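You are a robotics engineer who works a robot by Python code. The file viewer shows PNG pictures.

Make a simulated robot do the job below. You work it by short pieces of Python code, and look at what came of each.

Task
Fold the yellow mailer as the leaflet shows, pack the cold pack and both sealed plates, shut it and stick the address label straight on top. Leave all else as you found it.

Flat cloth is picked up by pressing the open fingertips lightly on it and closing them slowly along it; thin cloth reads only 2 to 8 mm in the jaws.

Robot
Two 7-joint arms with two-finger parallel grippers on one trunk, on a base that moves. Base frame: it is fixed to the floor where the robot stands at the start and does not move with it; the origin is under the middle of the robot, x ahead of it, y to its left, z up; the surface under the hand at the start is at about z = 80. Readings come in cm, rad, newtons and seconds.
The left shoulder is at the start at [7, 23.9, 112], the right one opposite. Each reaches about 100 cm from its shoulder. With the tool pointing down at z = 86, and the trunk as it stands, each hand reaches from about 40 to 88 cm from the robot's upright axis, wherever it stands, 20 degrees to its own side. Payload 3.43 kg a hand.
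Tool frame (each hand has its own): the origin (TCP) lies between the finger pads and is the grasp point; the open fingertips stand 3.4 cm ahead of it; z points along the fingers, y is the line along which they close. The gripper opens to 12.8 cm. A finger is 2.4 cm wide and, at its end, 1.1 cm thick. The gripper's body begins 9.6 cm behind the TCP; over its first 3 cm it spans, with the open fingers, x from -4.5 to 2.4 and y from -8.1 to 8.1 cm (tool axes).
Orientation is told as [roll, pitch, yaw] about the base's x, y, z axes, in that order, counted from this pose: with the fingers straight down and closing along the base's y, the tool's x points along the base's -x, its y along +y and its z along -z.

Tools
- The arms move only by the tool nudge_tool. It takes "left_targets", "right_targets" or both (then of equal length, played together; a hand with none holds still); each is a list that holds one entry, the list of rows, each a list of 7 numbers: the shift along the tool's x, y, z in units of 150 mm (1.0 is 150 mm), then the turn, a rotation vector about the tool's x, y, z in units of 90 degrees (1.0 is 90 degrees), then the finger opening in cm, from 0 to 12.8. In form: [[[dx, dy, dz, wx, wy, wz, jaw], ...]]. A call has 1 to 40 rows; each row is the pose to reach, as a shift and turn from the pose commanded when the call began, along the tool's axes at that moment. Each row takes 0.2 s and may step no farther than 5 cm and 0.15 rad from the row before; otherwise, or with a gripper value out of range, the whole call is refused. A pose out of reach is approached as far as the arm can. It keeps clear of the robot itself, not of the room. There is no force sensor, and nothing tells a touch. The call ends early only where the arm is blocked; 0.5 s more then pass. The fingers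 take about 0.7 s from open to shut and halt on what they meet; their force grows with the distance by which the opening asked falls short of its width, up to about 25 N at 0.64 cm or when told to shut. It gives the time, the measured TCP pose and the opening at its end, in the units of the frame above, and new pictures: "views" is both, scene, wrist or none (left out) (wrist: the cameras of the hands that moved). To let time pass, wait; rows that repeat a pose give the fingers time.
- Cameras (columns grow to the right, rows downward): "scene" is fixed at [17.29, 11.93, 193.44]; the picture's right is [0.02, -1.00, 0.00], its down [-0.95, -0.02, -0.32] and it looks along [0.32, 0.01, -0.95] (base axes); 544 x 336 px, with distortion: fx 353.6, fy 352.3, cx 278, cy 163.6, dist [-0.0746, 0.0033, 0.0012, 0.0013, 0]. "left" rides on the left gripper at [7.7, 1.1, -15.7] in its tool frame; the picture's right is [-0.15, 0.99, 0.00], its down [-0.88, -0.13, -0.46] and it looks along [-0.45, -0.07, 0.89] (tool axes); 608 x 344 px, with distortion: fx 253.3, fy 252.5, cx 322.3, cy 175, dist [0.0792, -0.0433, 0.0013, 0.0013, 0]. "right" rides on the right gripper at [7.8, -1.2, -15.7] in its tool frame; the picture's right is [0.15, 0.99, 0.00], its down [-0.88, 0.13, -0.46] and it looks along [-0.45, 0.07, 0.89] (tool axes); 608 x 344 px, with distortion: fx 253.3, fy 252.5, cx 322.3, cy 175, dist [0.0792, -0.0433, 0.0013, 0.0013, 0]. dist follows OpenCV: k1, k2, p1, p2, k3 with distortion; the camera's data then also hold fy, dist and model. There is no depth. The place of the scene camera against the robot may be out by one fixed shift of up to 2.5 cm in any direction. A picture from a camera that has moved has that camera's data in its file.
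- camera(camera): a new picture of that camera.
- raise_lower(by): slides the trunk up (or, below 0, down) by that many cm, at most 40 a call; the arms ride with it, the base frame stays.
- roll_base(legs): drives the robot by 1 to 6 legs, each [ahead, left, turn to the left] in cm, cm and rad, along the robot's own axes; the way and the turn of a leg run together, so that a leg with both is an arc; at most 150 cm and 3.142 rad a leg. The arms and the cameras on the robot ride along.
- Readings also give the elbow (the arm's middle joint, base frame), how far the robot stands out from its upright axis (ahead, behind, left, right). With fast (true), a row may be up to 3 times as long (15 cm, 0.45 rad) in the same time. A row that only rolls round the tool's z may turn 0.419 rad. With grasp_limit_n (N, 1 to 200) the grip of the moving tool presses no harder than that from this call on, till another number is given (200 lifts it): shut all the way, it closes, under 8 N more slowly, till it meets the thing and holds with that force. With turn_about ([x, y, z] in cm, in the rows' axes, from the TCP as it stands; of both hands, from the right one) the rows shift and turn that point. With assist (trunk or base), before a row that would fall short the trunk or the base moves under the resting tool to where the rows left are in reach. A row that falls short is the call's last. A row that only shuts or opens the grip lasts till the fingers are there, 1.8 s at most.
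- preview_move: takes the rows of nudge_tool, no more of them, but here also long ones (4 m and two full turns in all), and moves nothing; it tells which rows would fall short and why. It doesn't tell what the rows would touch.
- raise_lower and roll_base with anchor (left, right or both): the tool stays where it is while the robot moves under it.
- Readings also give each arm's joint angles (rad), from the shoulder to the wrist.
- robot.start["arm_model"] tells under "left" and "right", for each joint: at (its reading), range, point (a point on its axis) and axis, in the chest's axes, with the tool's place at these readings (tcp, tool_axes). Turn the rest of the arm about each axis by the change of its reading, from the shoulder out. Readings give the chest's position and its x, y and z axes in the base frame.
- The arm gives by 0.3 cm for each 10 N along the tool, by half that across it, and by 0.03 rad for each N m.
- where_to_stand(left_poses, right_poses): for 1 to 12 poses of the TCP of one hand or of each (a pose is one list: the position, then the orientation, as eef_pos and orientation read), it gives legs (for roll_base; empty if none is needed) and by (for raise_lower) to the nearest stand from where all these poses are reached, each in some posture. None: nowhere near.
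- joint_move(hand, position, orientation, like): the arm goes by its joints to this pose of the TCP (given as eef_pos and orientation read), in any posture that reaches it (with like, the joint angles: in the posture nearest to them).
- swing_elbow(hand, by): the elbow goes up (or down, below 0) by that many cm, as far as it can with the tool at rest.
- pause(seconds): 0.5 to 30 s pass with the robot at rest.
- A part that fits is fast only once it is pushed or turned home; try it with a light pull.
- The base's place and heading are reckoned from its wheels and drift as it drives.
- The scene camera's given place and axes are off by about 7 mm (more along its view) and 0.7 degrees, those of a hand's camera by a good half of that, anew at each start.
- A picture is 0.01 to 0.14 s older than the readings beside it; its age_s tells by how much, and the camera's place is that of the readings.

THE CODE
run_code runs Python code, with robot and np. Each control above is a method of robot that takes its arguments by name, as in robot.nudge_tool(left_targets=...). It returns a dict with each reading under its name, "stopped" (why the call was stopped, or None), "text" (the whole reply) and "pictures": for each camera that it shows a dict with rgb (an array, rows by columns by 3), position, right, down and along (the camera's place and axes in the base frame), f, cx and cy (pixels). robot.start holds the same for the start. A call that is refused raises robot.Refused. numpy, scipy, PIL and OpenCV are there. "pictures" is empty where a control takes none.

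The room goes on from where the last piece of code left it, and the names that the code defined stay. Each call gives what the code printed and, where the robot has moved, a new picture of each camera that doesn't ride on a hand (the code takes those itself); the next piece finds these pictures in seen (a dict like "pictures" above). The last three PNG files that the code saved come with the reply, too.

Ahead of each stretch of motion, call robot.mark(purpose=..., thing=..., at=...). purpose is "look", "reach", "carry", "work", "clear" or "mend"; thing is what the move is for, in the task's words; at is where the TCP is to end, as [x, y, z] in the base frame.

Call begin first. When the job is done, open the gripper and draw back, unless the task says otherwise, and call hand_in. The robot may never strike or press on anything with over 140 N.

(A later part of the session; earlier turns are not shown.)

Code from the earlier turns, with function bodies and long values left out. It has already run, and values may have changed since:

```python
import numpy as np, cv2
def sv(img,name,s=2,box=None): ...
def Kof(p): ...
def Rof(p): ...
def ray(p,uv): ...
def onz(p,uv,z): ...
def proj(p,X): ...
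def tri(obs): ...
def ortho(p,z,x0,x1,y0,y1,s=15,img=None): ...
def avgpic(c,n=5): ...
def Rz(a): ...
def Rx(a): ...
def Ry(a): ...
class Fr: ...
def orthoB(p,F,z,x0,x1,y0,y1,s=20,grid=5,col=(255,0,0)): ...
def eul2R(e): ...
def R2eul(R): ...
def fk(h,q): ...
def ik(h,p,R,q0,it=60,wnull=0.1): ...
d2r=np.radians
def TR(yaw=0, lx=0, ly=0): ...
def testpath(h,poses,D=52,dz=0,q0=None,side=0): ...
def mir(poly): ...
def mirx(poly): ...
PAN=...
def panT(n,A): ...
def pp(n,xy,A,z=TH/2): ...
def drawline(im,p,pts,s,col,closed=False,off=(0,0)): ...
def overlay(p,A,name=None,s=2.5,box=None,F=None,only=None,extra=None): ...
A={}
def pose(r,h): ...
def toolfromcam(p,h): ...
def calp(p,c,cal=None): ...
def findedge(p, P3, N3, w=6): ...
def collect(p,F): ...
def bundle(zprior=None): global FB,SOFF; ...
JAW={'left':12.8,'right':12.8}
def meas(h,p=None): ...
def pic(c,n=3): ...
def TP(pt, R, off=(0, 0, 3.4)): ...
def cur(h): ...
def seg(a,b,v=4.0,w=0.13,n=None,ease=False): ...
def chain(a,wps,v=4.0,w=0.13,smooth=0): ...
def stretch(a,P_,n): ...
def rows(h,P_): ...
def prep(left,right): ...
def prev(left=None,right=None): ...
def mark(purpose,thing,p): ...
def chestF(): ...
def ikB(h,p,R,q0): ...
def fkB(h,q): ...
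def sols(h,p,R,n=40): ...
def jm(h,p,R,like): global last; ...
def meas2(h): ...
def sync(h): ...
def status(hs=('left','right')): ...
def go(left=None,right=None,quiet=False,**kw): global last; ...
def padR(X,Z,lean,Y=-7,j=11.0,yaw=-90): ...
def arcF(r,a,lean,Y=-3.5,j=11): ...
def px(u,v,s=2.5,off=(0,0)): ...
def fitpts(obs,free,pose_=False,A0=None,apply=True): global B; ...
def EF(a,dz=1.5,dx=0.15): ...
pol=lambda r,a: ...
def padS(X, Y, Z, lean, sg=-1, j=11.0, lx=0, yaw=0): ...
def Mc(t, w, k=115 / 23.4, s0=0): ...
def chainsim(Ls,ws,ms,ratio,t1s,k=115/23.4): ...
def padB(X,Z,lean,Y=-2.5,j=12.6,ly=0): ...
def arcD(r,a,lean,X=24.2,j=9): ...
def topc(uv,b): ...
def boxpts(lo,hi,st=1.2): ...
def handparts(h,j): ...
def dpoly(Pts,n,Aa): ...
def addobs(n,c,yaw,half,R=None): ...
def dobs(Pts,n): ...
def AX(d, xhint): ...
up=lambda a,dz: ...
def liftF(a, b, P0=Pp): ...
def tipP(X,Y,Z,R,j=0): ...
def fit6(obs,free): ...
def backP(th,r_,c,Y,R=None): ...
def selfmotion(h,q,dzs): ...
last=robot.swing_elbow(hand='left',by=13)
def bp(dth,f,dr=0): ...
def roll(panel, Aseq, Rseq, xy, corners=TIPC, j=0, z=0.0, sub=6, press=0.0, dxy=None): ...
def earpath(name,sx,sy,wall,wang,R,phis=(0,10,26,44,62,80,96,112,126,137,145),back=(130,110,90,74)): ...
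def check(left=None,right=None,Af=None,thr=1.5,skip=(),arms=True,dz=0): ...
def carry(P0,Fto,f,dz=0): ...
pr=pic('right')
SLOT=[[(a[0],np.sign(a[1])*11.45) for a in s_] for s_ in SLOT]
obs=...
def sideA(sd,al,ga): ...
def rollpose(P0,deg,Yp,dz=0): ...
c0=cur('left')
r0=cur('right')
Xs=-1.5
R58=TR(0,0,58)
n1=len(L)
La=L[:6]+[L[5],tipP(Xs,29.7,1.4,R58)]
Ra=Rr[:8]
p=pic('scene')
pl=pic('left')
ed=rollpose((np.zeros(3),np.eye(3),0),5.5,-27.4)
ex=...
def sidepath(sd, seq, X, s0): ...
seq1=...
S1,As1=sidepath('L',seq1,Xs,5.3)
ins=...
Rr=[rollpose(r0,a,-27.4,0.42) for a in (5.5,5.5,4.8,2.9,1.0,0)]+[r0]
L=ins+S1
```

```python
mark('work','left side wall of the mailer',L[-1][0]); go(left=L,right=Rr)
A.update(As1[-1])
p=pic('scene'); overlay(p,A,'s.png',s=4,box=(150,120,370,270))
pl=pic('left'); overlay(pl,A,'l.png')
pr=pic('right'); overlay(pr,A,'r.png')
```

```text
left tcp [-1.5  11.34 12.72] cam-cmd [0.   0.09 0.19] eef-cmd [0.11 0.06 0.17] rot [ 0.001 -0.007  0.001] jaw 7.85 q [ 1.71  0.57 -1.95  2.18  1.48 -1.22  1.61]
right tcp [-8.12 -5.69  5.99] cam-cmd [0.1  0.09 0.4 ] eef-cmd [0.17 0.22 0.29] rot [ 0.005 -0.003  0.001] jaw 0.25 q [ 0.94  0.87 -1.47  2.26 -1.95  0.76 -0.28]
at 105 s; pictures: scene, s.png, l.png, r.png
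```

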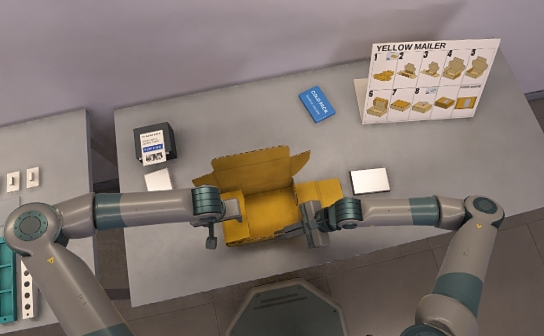

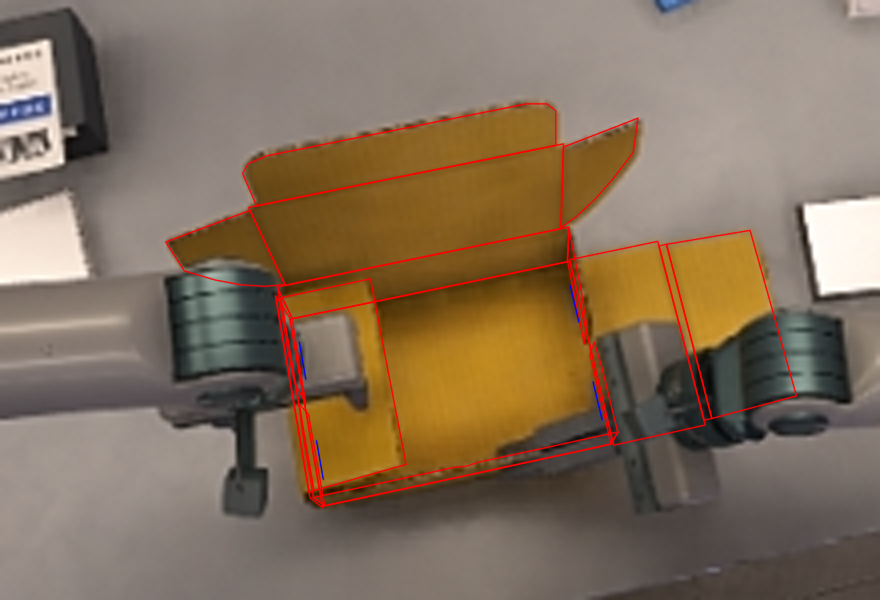

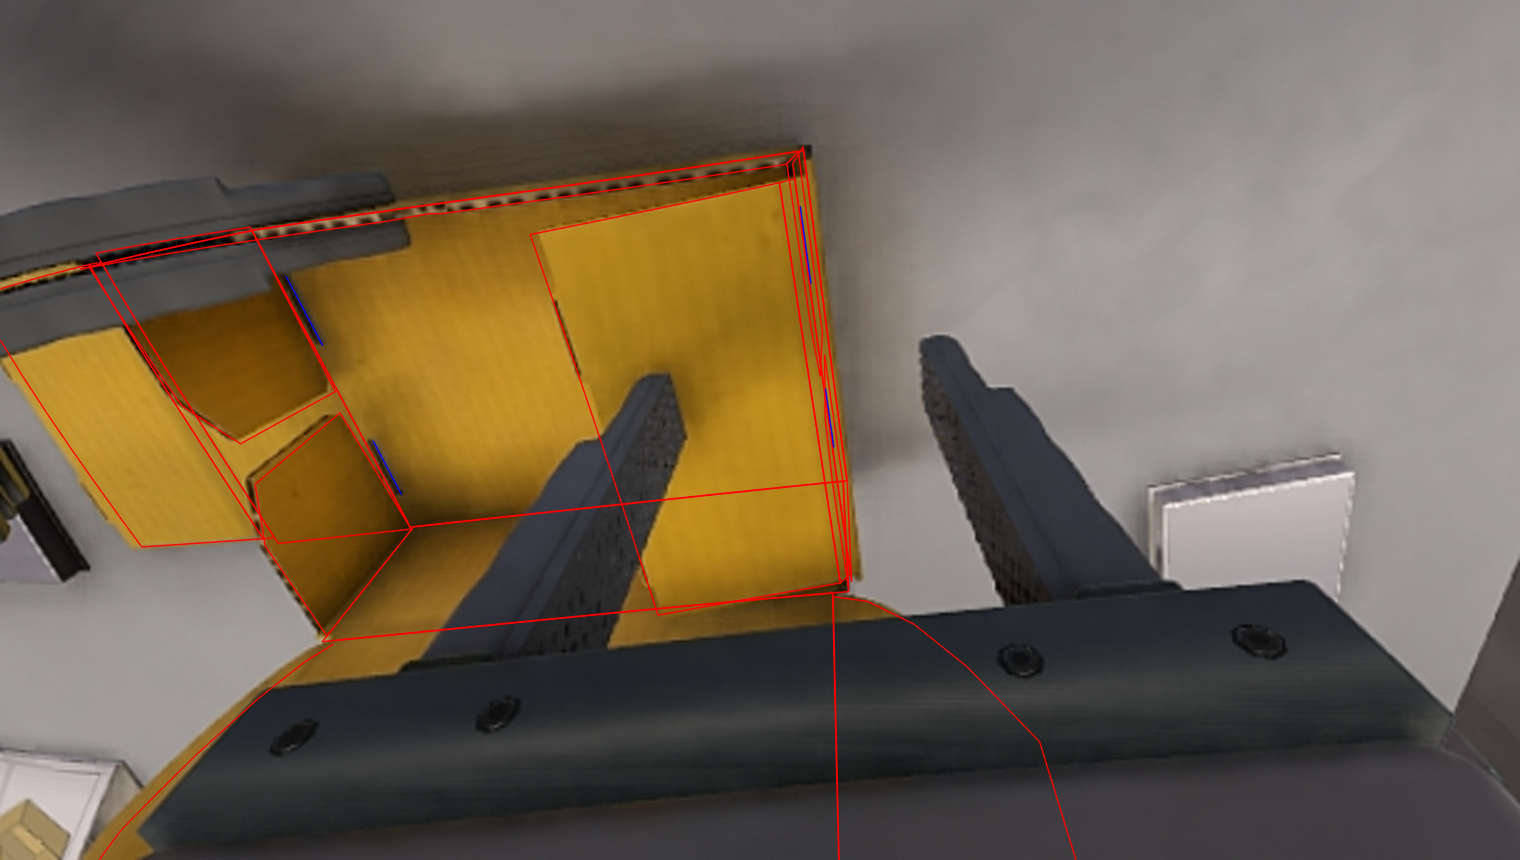

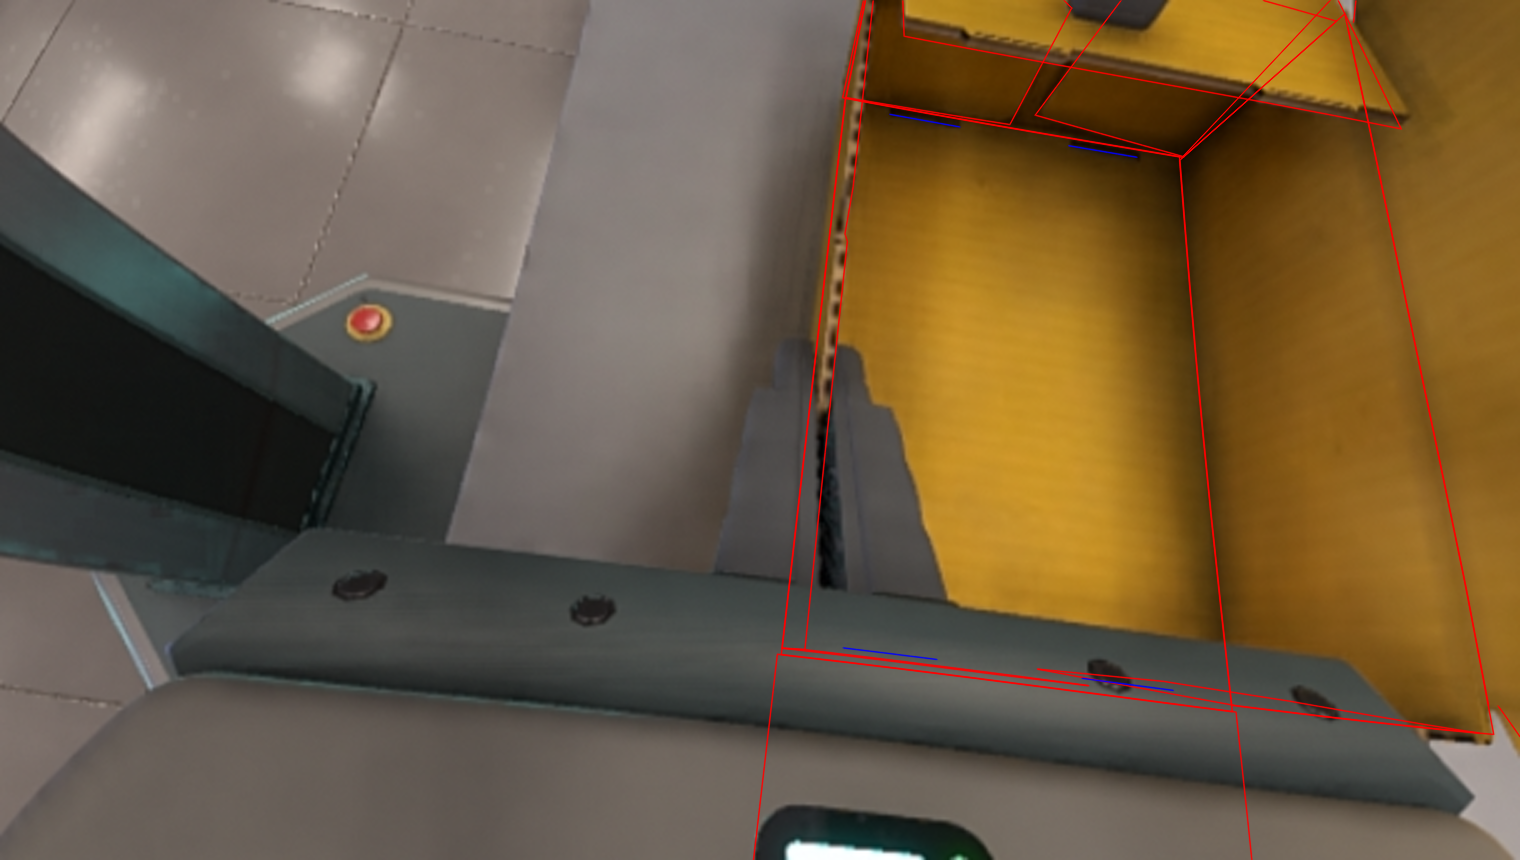

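```python
def rolldown(sd,X,s0,yo=12.08):
    sg=1 if sd=='L' else -1
    sq=[(90,170,2,0),(90,182,0,0),(90,194,0,0),(90,206,0,0),(90,218,0,0),(90,230,0,0),(90,241,0,0),(90,251,0,0),(90,260,0,0),(90,268,0,0)]
    P_,As=sidepath(sd,sq,X,s0); out=[]
    for (p_,R_,_),y_ in zip(P_[1:],[14.6,13.7,12.6,yo+0.05,yo,yo,yo,yo,yo]):
        j=y_-sg*p_[1]; out.append((p_+[0,sg*j/2,0],R_,j))
    return out,As[1:]
L,As2=rolldown('L',Xs,5.3)
pe=L[-1][0].copy(); pe[1]=11.6; pe[2]-=0.15
L+= [(pe,L[-1][1],0.0)]*2; As2+=[sideA('L',90,270)]*2
for p_,R_,j_ in L: print(np.round(p_+R_@[0,-j_/2,3.4],2),np.round(p_+R_@[0,j_/2,3.4],2),round(j_,2))
check(left=L,Af=lambda i:As2[i],thr=1.0); prev(left=L)
```

```text
innerL end contact [-1.5 24.6]
[-1.5   7.08  8.19] [-1.5  14.6   8.19] 7.52
[-1.5   7.13  7.23] [-1.5  13.7   7.23] 6.57
[-1.5   7.38  6.3 ] [-1.5 12.6  6.3] 5.22
[-1.5   7.81  5.45] [-1.5  12.13  5.45] 4.32
[-1.5   8.39  4.71] [-1.5  12.08  4.71] 3.69
[-1.5   9.05  4.15] [-1.5  12.08  4.15] 3.03
[-1.5   9.73  3.76] [-1.5  12.08  3.76] 2.35
[-1.5  10.38  3.51] [-1.5  12.08  3.51] 1.7
[-1.5  10.98  3.39] [-1.5  12.08  3.39] 1.1
[-1.5  11.6   3.24] [-1.5  11.6   3.24] 0.0
[-1.5  11.6   3.24] [-1.5  11.6   3.24] 0.0
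11 rows: left/f-/fearL -0.1@9; left/f-/bearL 0.9@9; left/f-/sideL 0.1@9; left/f-/spineL 0.1@8; left/f-/innerL -0.1@5; left/f+/fearL -0.1@9; left/f+/bearL 0.9@9; left/f+/sideL 0.1@8; left/f+/spineL 0.1@7; left/f+/innerL 0.2@9; right/f-/front 0.2@0; right/f+/front 0.1@0; hands 10.3@2
left q end [ 1.56  0.56 -1.95  2.11  1.35 -1.24  1.61] min [ 1.56  0.51 -1.96  2.11  1.35 -1.24  1.61] max [ 1.68  0.56 -1.95  2.15  1.47 -1.23  1.64]
11 rows; every row is in reach
at 105 s; pictures: scene
```

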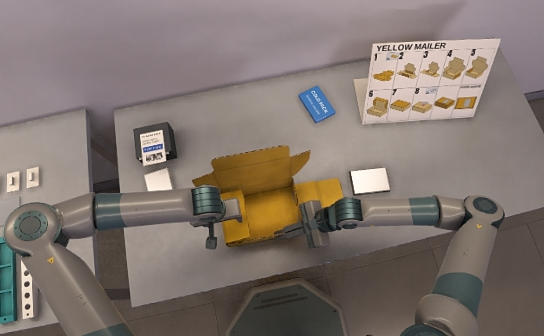

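```python
mark('work','left inner panel of the mailer',L[-1][0]); go(left=L)
A.update(As2[-1])
p=pic('scene'); overlay(p,A,'s.png',s=4,box=(150,120,370,270))
pl=pic('left'); sv(pl['rgb'],'l.png',s=2.5)
pr=pic('right'); sv(pr['rgb'],'r.png',s=6,box=(320,0,560,120))
```

```text
STOP stopped in row 7 (left hand): the arm was blocked; the commanded pose is now the measured one ['stopped in row 7 (left hand): the arm was blocked; the commanded pose is now the measured one']
left tcp [-1.37 10.39 10.86] cam-cmd [ 0.13 -1.21  4.22] eef-cmd [ 0.31 -1.41  4.28] rot [ 0.047 -0.005  0.002] jaw 3.31 q [ 1.68  0.48 -1.98  2.12  1.47 -1.27  1.65]
right tcp [-8.06 -5.58  6.11] cam-cmd [0.15 0.19 0.53] eef-cmd [0.31 0.11 0.39] rot [ 0.006 -0.01   0.001] jaw 0.25 q [ 0.93  0.86 -1.47  2.26 -1.96  0.75 -0.28]
at 107 s; pictures: scene, s.png, l.png, r.png
```

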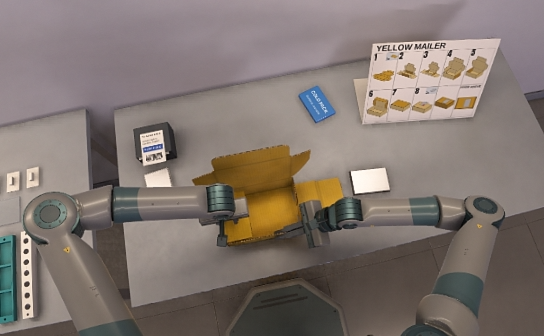

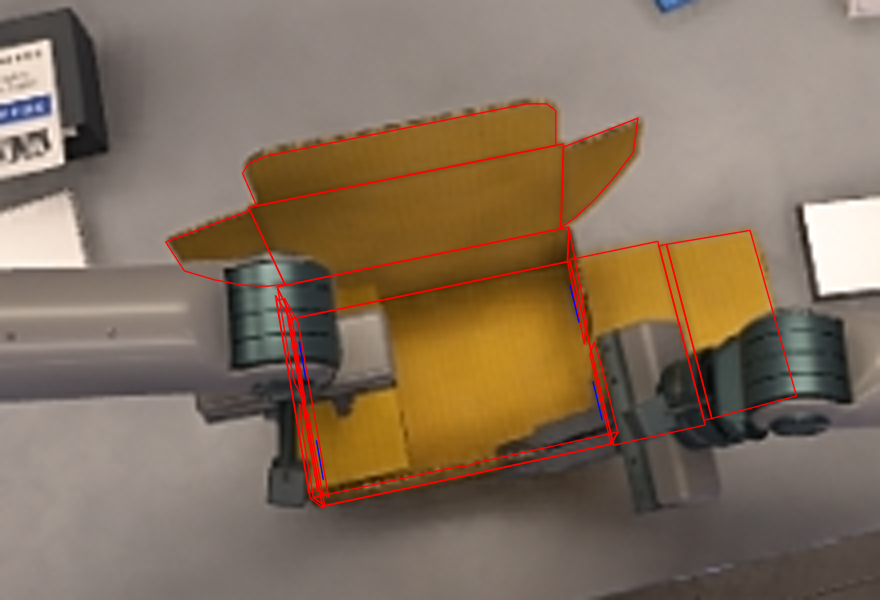

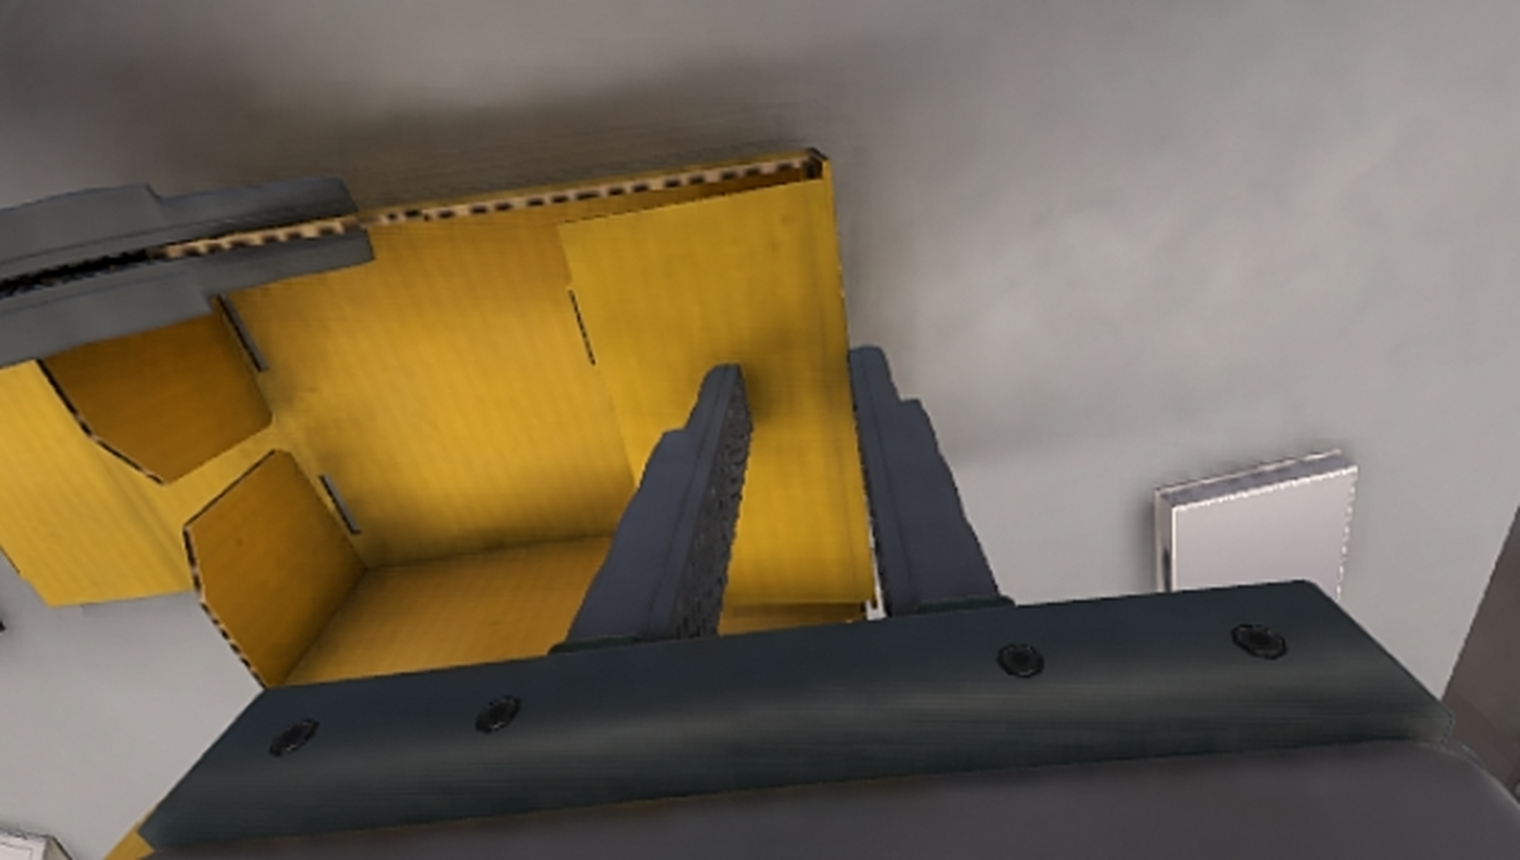

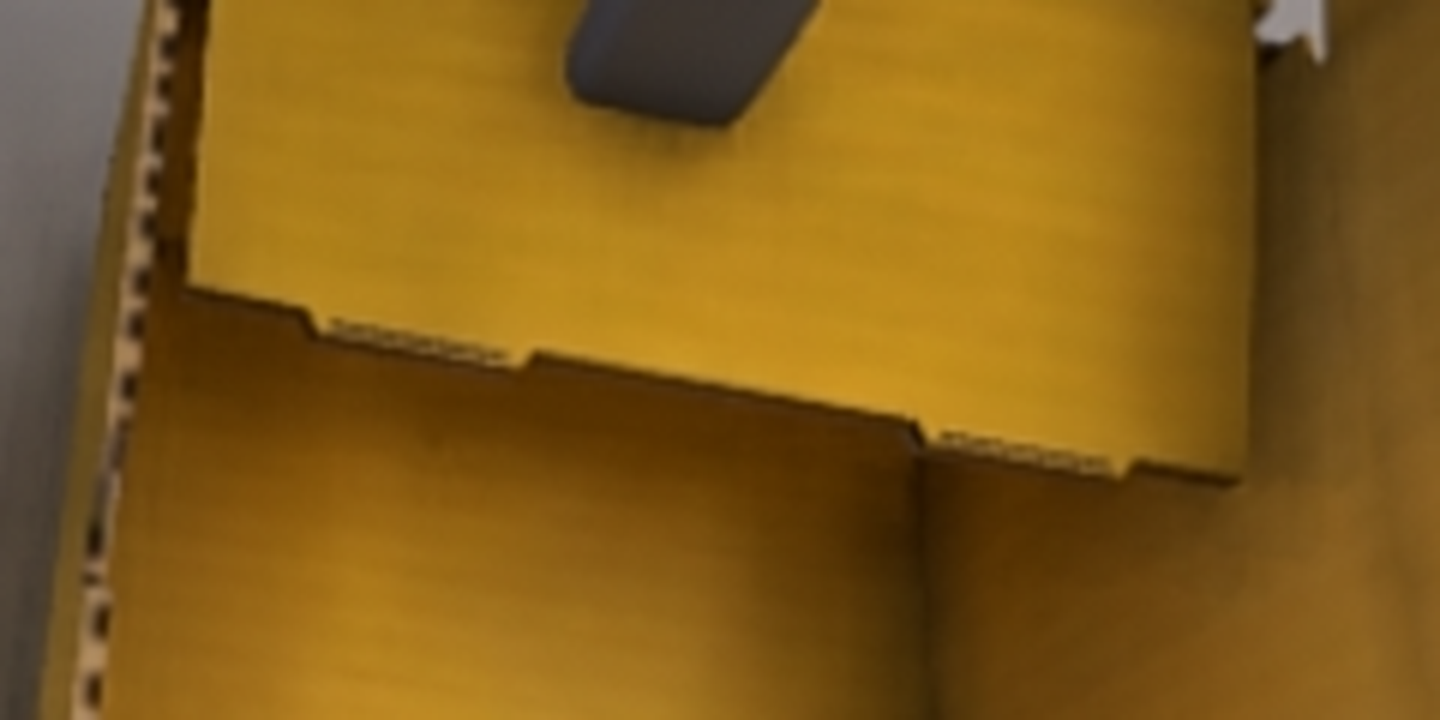

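```python
print(last['text'])
sync('left'); JAW['left']=3.31
c=cur('left'); print(np.round(c[0],2),np.round(c[1],3))
for s_ in (-1,1): print(np.round(c[0]+c[1]@[0,s_*3.31/2,3.4],2))
sv(pl['rgb'],'l2.png',s=6,box=(200,40,420,260))
A.update(sideA('L',88,188))
overlay(pl,A,'l.png',s=6,box=(200,40,420,260),only=['sideL','spineL','innerL','front','back'])
overlay(pr,A,'r.png',s=6,box=(320,0,560,120),only=['sideL','spineL','innerL','front','back'])
```

```text
time: 106.7
left_eef_pos: [34.71, 28.25, 90.9]
left_orientation: [0.055, 0.0, 0.249]
left_opening: 3.31
left_joint angles: [1.679, 0.483, -1.976, 2.124, 1.466, -1.274, 1.651]
left_elbow: [26.25, 57.6, 126.66]
right_eef_pos: [32.11, 11.23, 85.95]
right_orientation: [0.032, 0.792, -1.303]
right_opening: 0.25
right_joint angles: [0.934, 0.864, -1.471, 2.257, -1.958, 0.752, -0.284]
right_elbow: [34.37, -38.7, 105.93]
left joints allow a turn about the tool's z of: [4.538, -1.396]
trunk travel left (down, up): [-71.8, 22.2]
robot x, y, heading: [-9.04, 6.53, 0.238]
stands out: [54.7, 29.9, 48.9, 61.8]
chest position: [-8.73, 6.52, 123.47]
chest axes: [[0.9719, 0.2352, -0.0029], [-0.2352, 0.9719, 0.0009], [0.0031, -0.0002, 1.0]]
stopped in row 7 (left hand): the arm was blocked; the commanded pose is now the measured one
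[-1.3  10.32 10.88] [[-1.    -0.001  0.003]
 [-0.001  0.999  0.049]
 [-0.003  0.049 -0.999]]
[-1.29  8.83  7.4 ]
[-1.29 12.14  7.57]
at 107 s; pictures: l2.png, l.png, r.png
```

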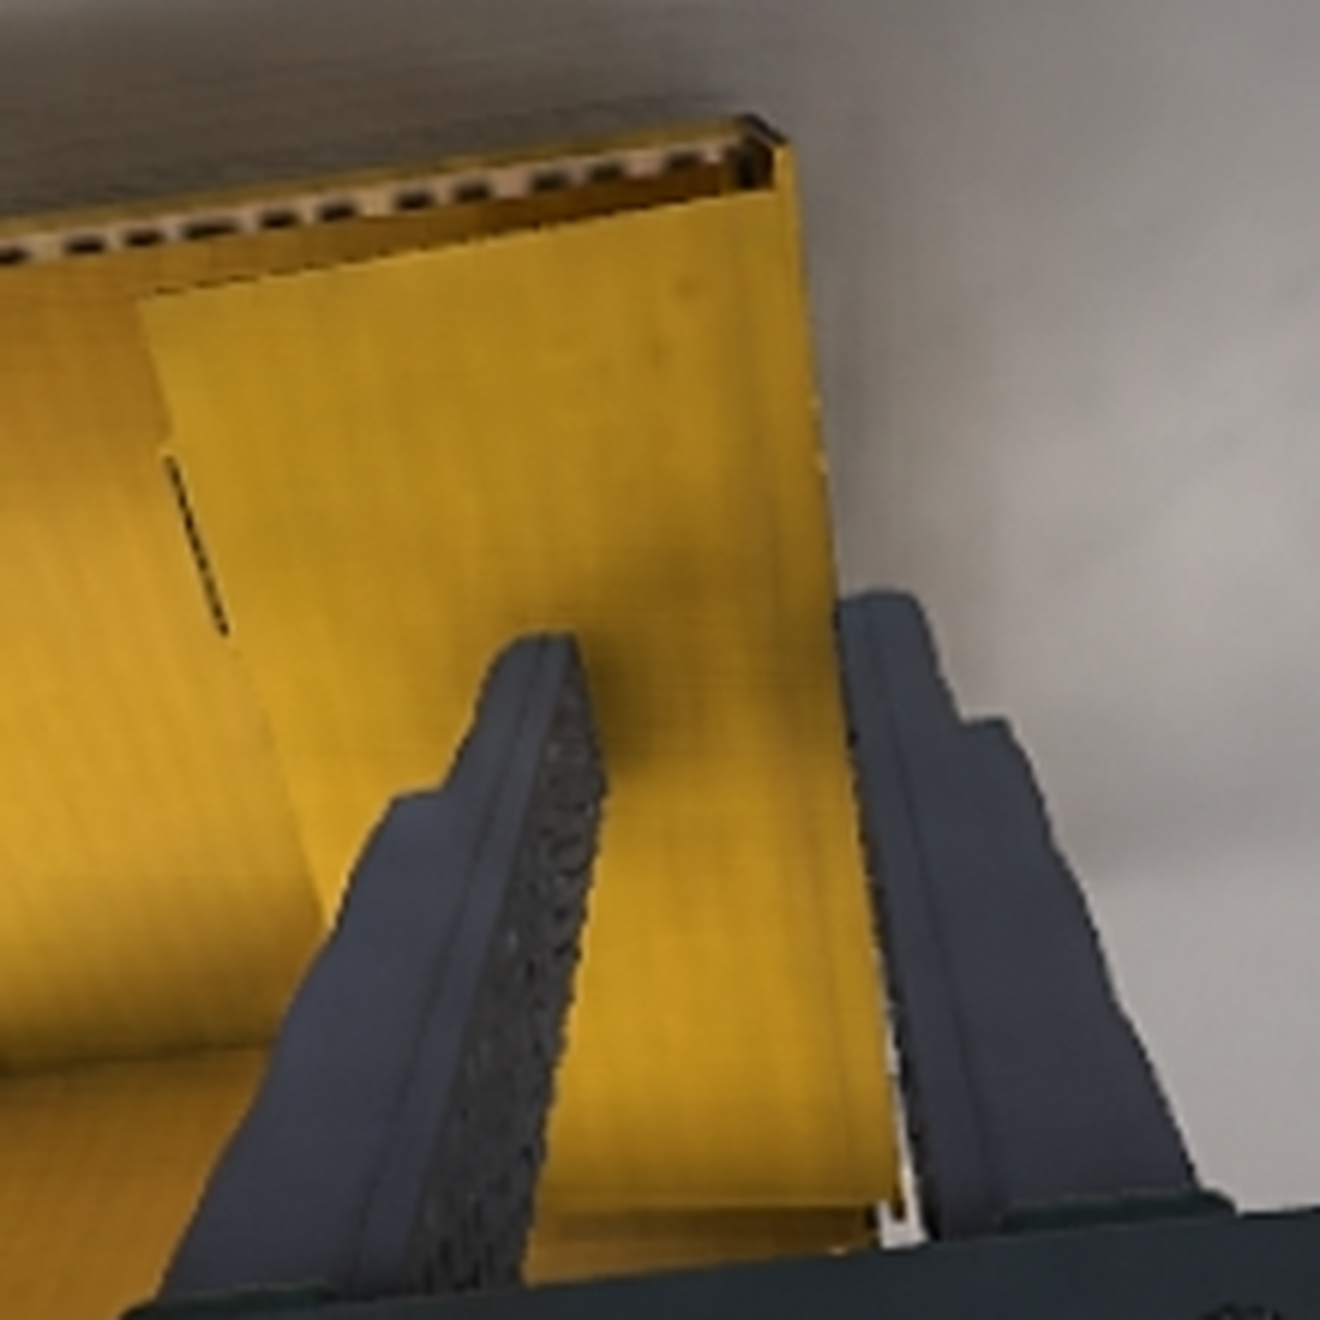

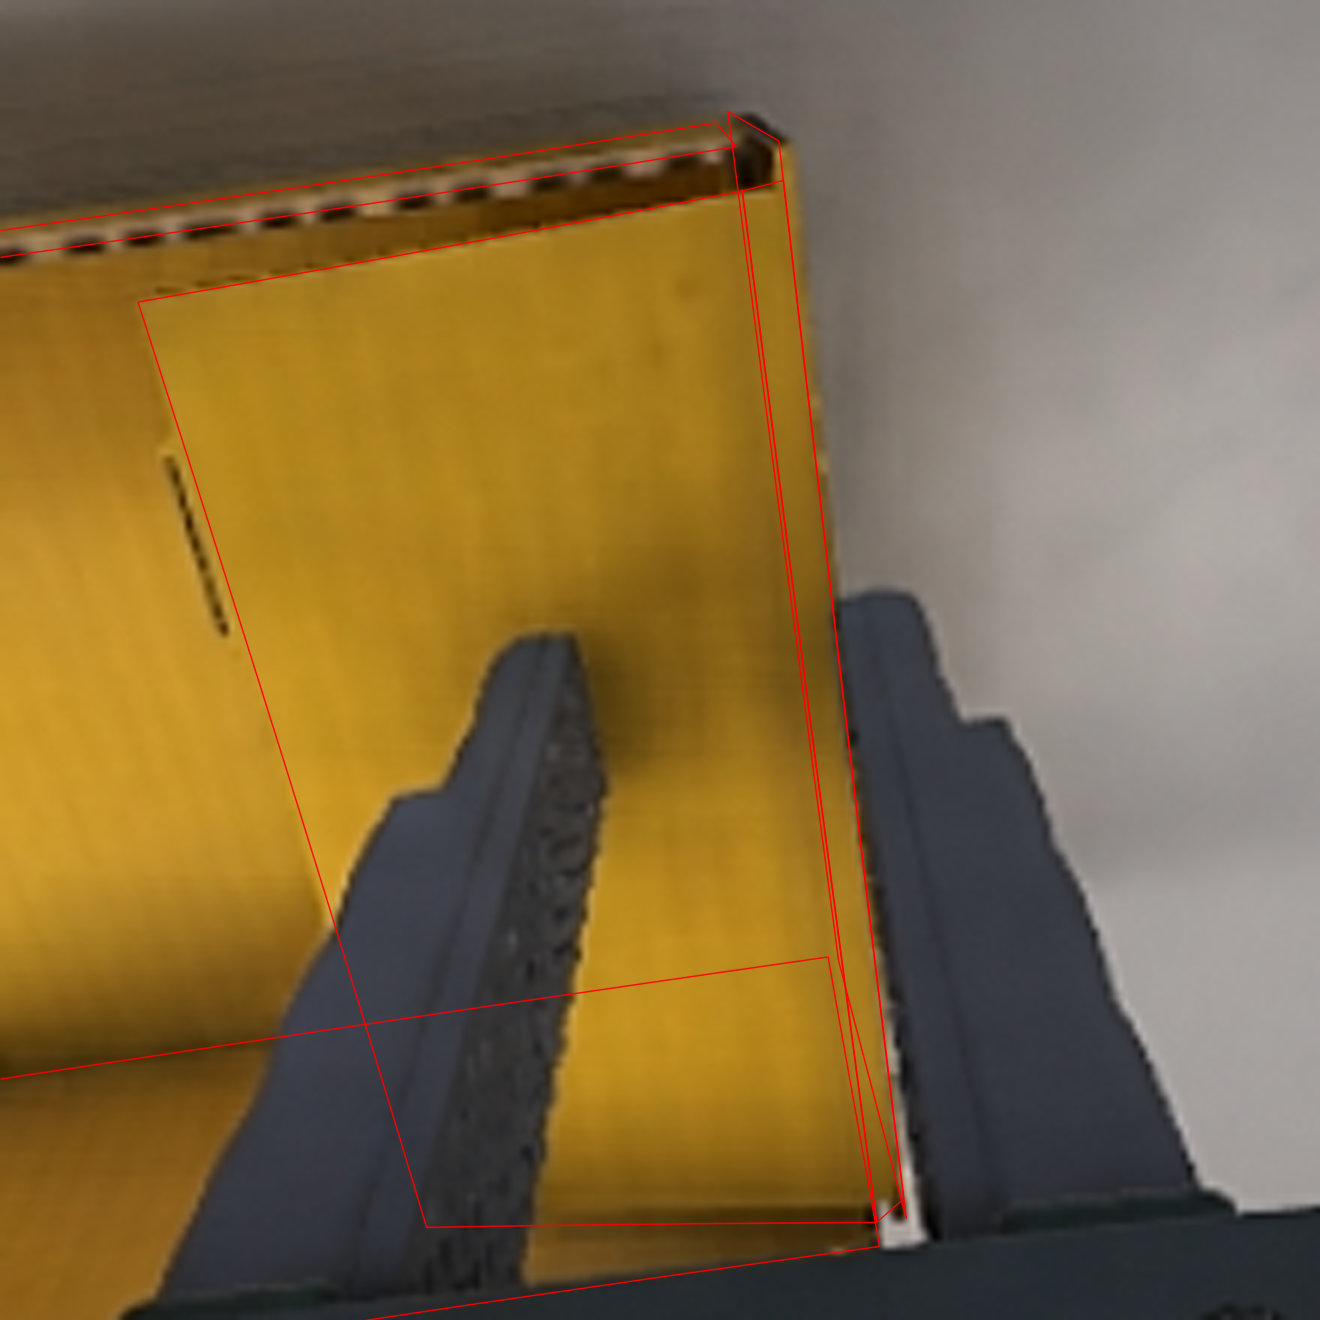

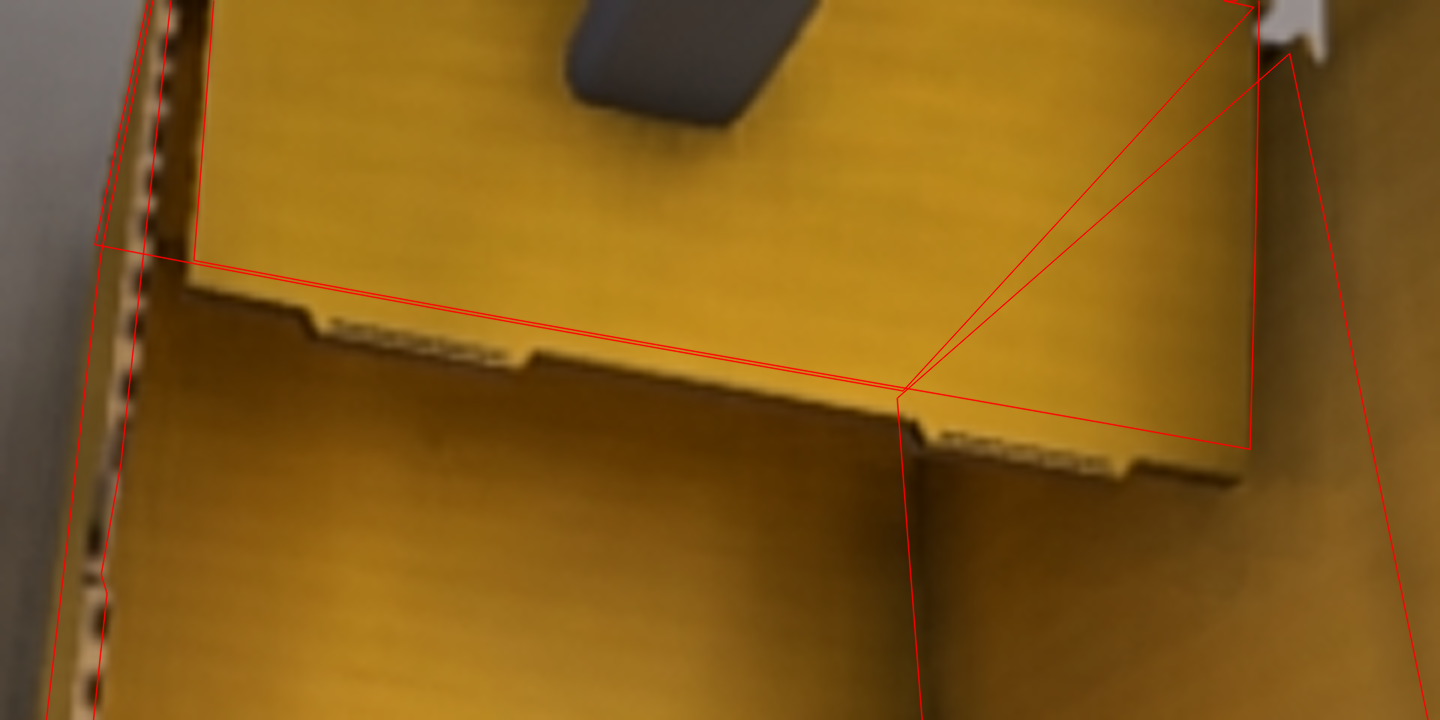

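```python
R00=TR(0,0,0)
def gap(X,yi,yo,Z,sg=1,R=None,j=None):
    R=R00 if R is None else R
    return (TP((X,sg*(yi+yo)/2,Z),R),R,(yo-yi) if j is None else j)
L=[gap(-1.35,8.65,12.75,7.75,R=TR(0,0,-1.4)),gap(-1.4,8.4,13.4,7.75),gap(-1.45,8.4,13.4,7.3),gap(-1.5,8.35,13.35,6.6),gap(-1.5,8.25,13.25,5.9)]
mark('mend','left inner panel of the mailer',L[-1][0]); go(left=L)
A.update(sideA('L',88,212))
pl=pic('left'); pr=pic('right')
overlay(pl,A,'l.png',s=4,box=(130,20,450,260),only=['sideL','spineL','innerL','front','back'])
overlay(pr,A,'r.png',s=6,box=(320,0,560,120),only=['sideL','spineL','innerL','front','back'])
```

```text
left tcp [-1.47 10.77  9.42] cam-cmd [0.03 0.02 0.12] eef-cmd [-0.05  0.06  0.17] rot [-0.019  0.001  0.004] jaw 5.03 q [ 1.64  0.54 -1.97  2.14  1.41 -1.21  1.63]
right tcp [-8.08 -5.58  6.11] cam-cmd [0.14 0.2  0.52] eef-cmd [0.28 0.11 0.39] rot [ 0.007 -0.011  0.002] jaw 0.25 q [ 0.93  0.87 -1.47  2.26 -1.96  0.75 -0.29]
at 109 s; pictures: scene, l.png, r.png
```

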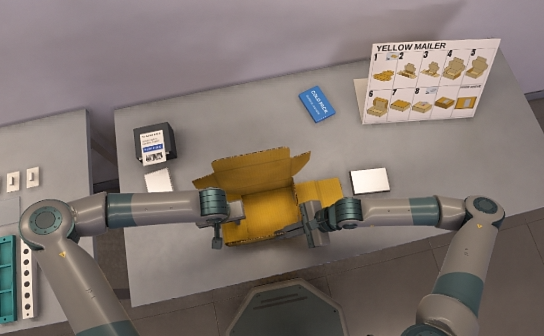

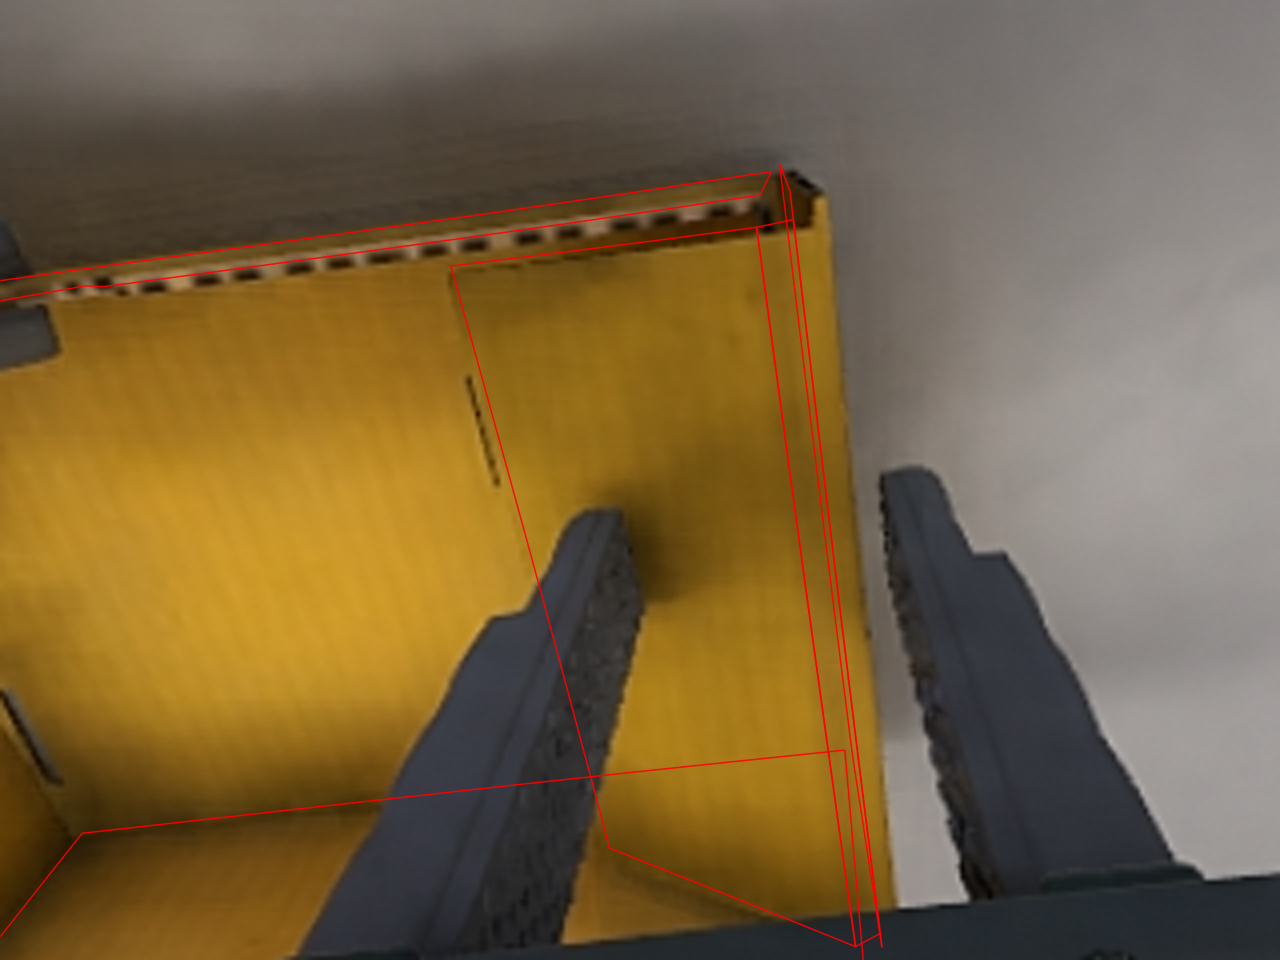

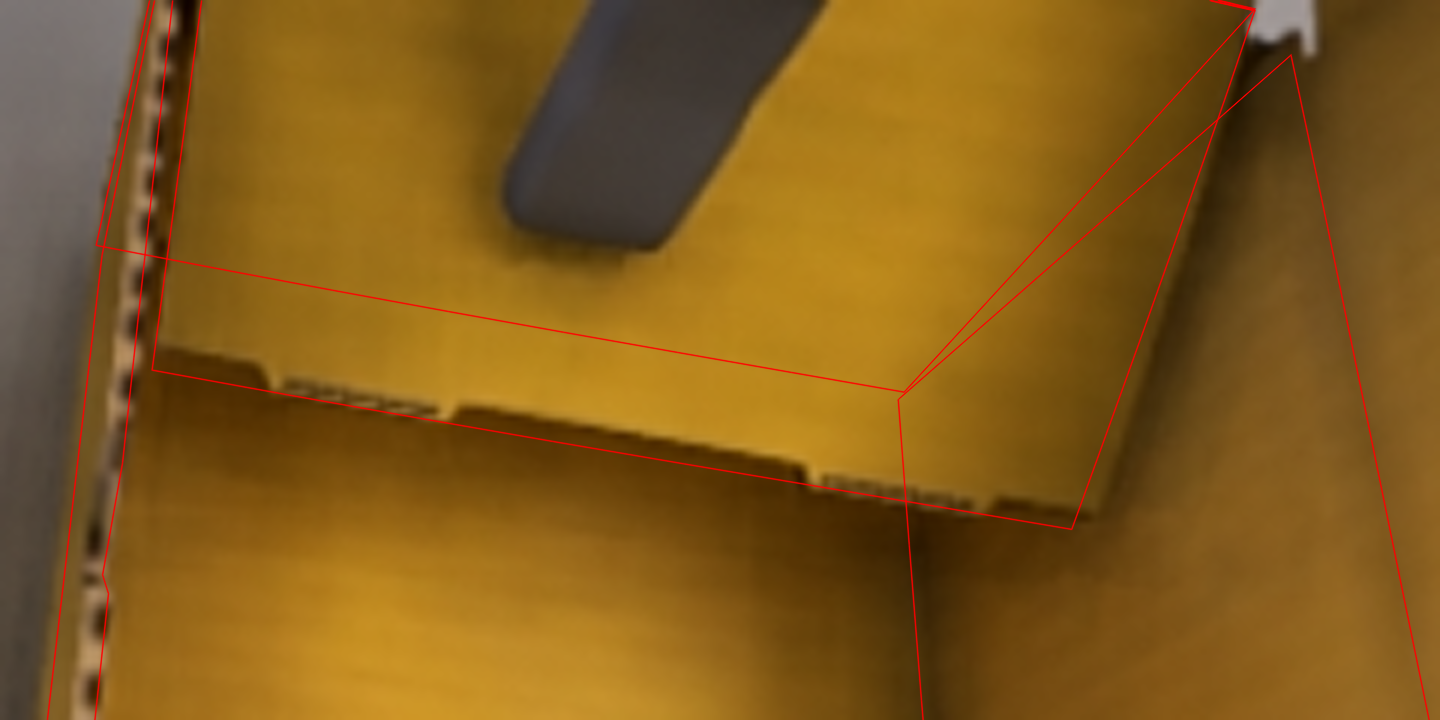

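```python
G=[(8.2,12.9,5.1),(8.25,12.6,4.35),(8.55,12.35,3.65),(9.05,12.25,3.1),(9.6,12.2,2.75),(10.2,12.15,2.55),(10.8,12.15,2.45),(11.15,12.1,2.4),(11.15,12.1,2.4),(11.15,12.1,2.4)]
js=[5.0]+[b-a for a,b,z in G[:7]]+[0,0]
L=[gap(Xs,a,b,z,j=j) for (a,b,z),j in zip(G,js)]
print(np.round(js,2))
mark('work','left inner panel of the mailer',L[-1][0]); go(left=L)
A.update(sideA('L',90,270))
pl=pic('left'); pr=pic('right')
sv(pl['rgb'],'l.png',s=4,box=(130,20,450,260))
sv(pr['rgb'],'r.png',s=6,box=(320,0,560,120))
overlay(pr,A,'r2.png',s=6,box=(320,0,560,120),only=['base','sideL','spineL','innerL','front','back'])
```

```text
[5.   4.7  4.35 3.8  3.2  2.6  1.95 1.35 0.   0.  ]
left tcp [-1.52 11.24  6.06] cam-cmd [-0.02 -0.38  0.26] eef-cmd [ 0.16 -0.39  0.28] rot [-0.031 -0.003 -0.002] jaw 2.22 q [ 1.57  0.55 -2.    2.12  1.33 -1.17  1.62]
right tcp [-8.01 -5.54  6.01] cam-cmd [0.2  0.23 0.43] eef-cmd [0.31 0.12 0.32] rot [ 0.007 -0.01   0.003] jaw 0.25 q [ 0.93  0.86 -1.48  2.25 -1.97  0.74 -0.29]
at 111 s; pictures: scene, l.png, r.png, r2.png
```

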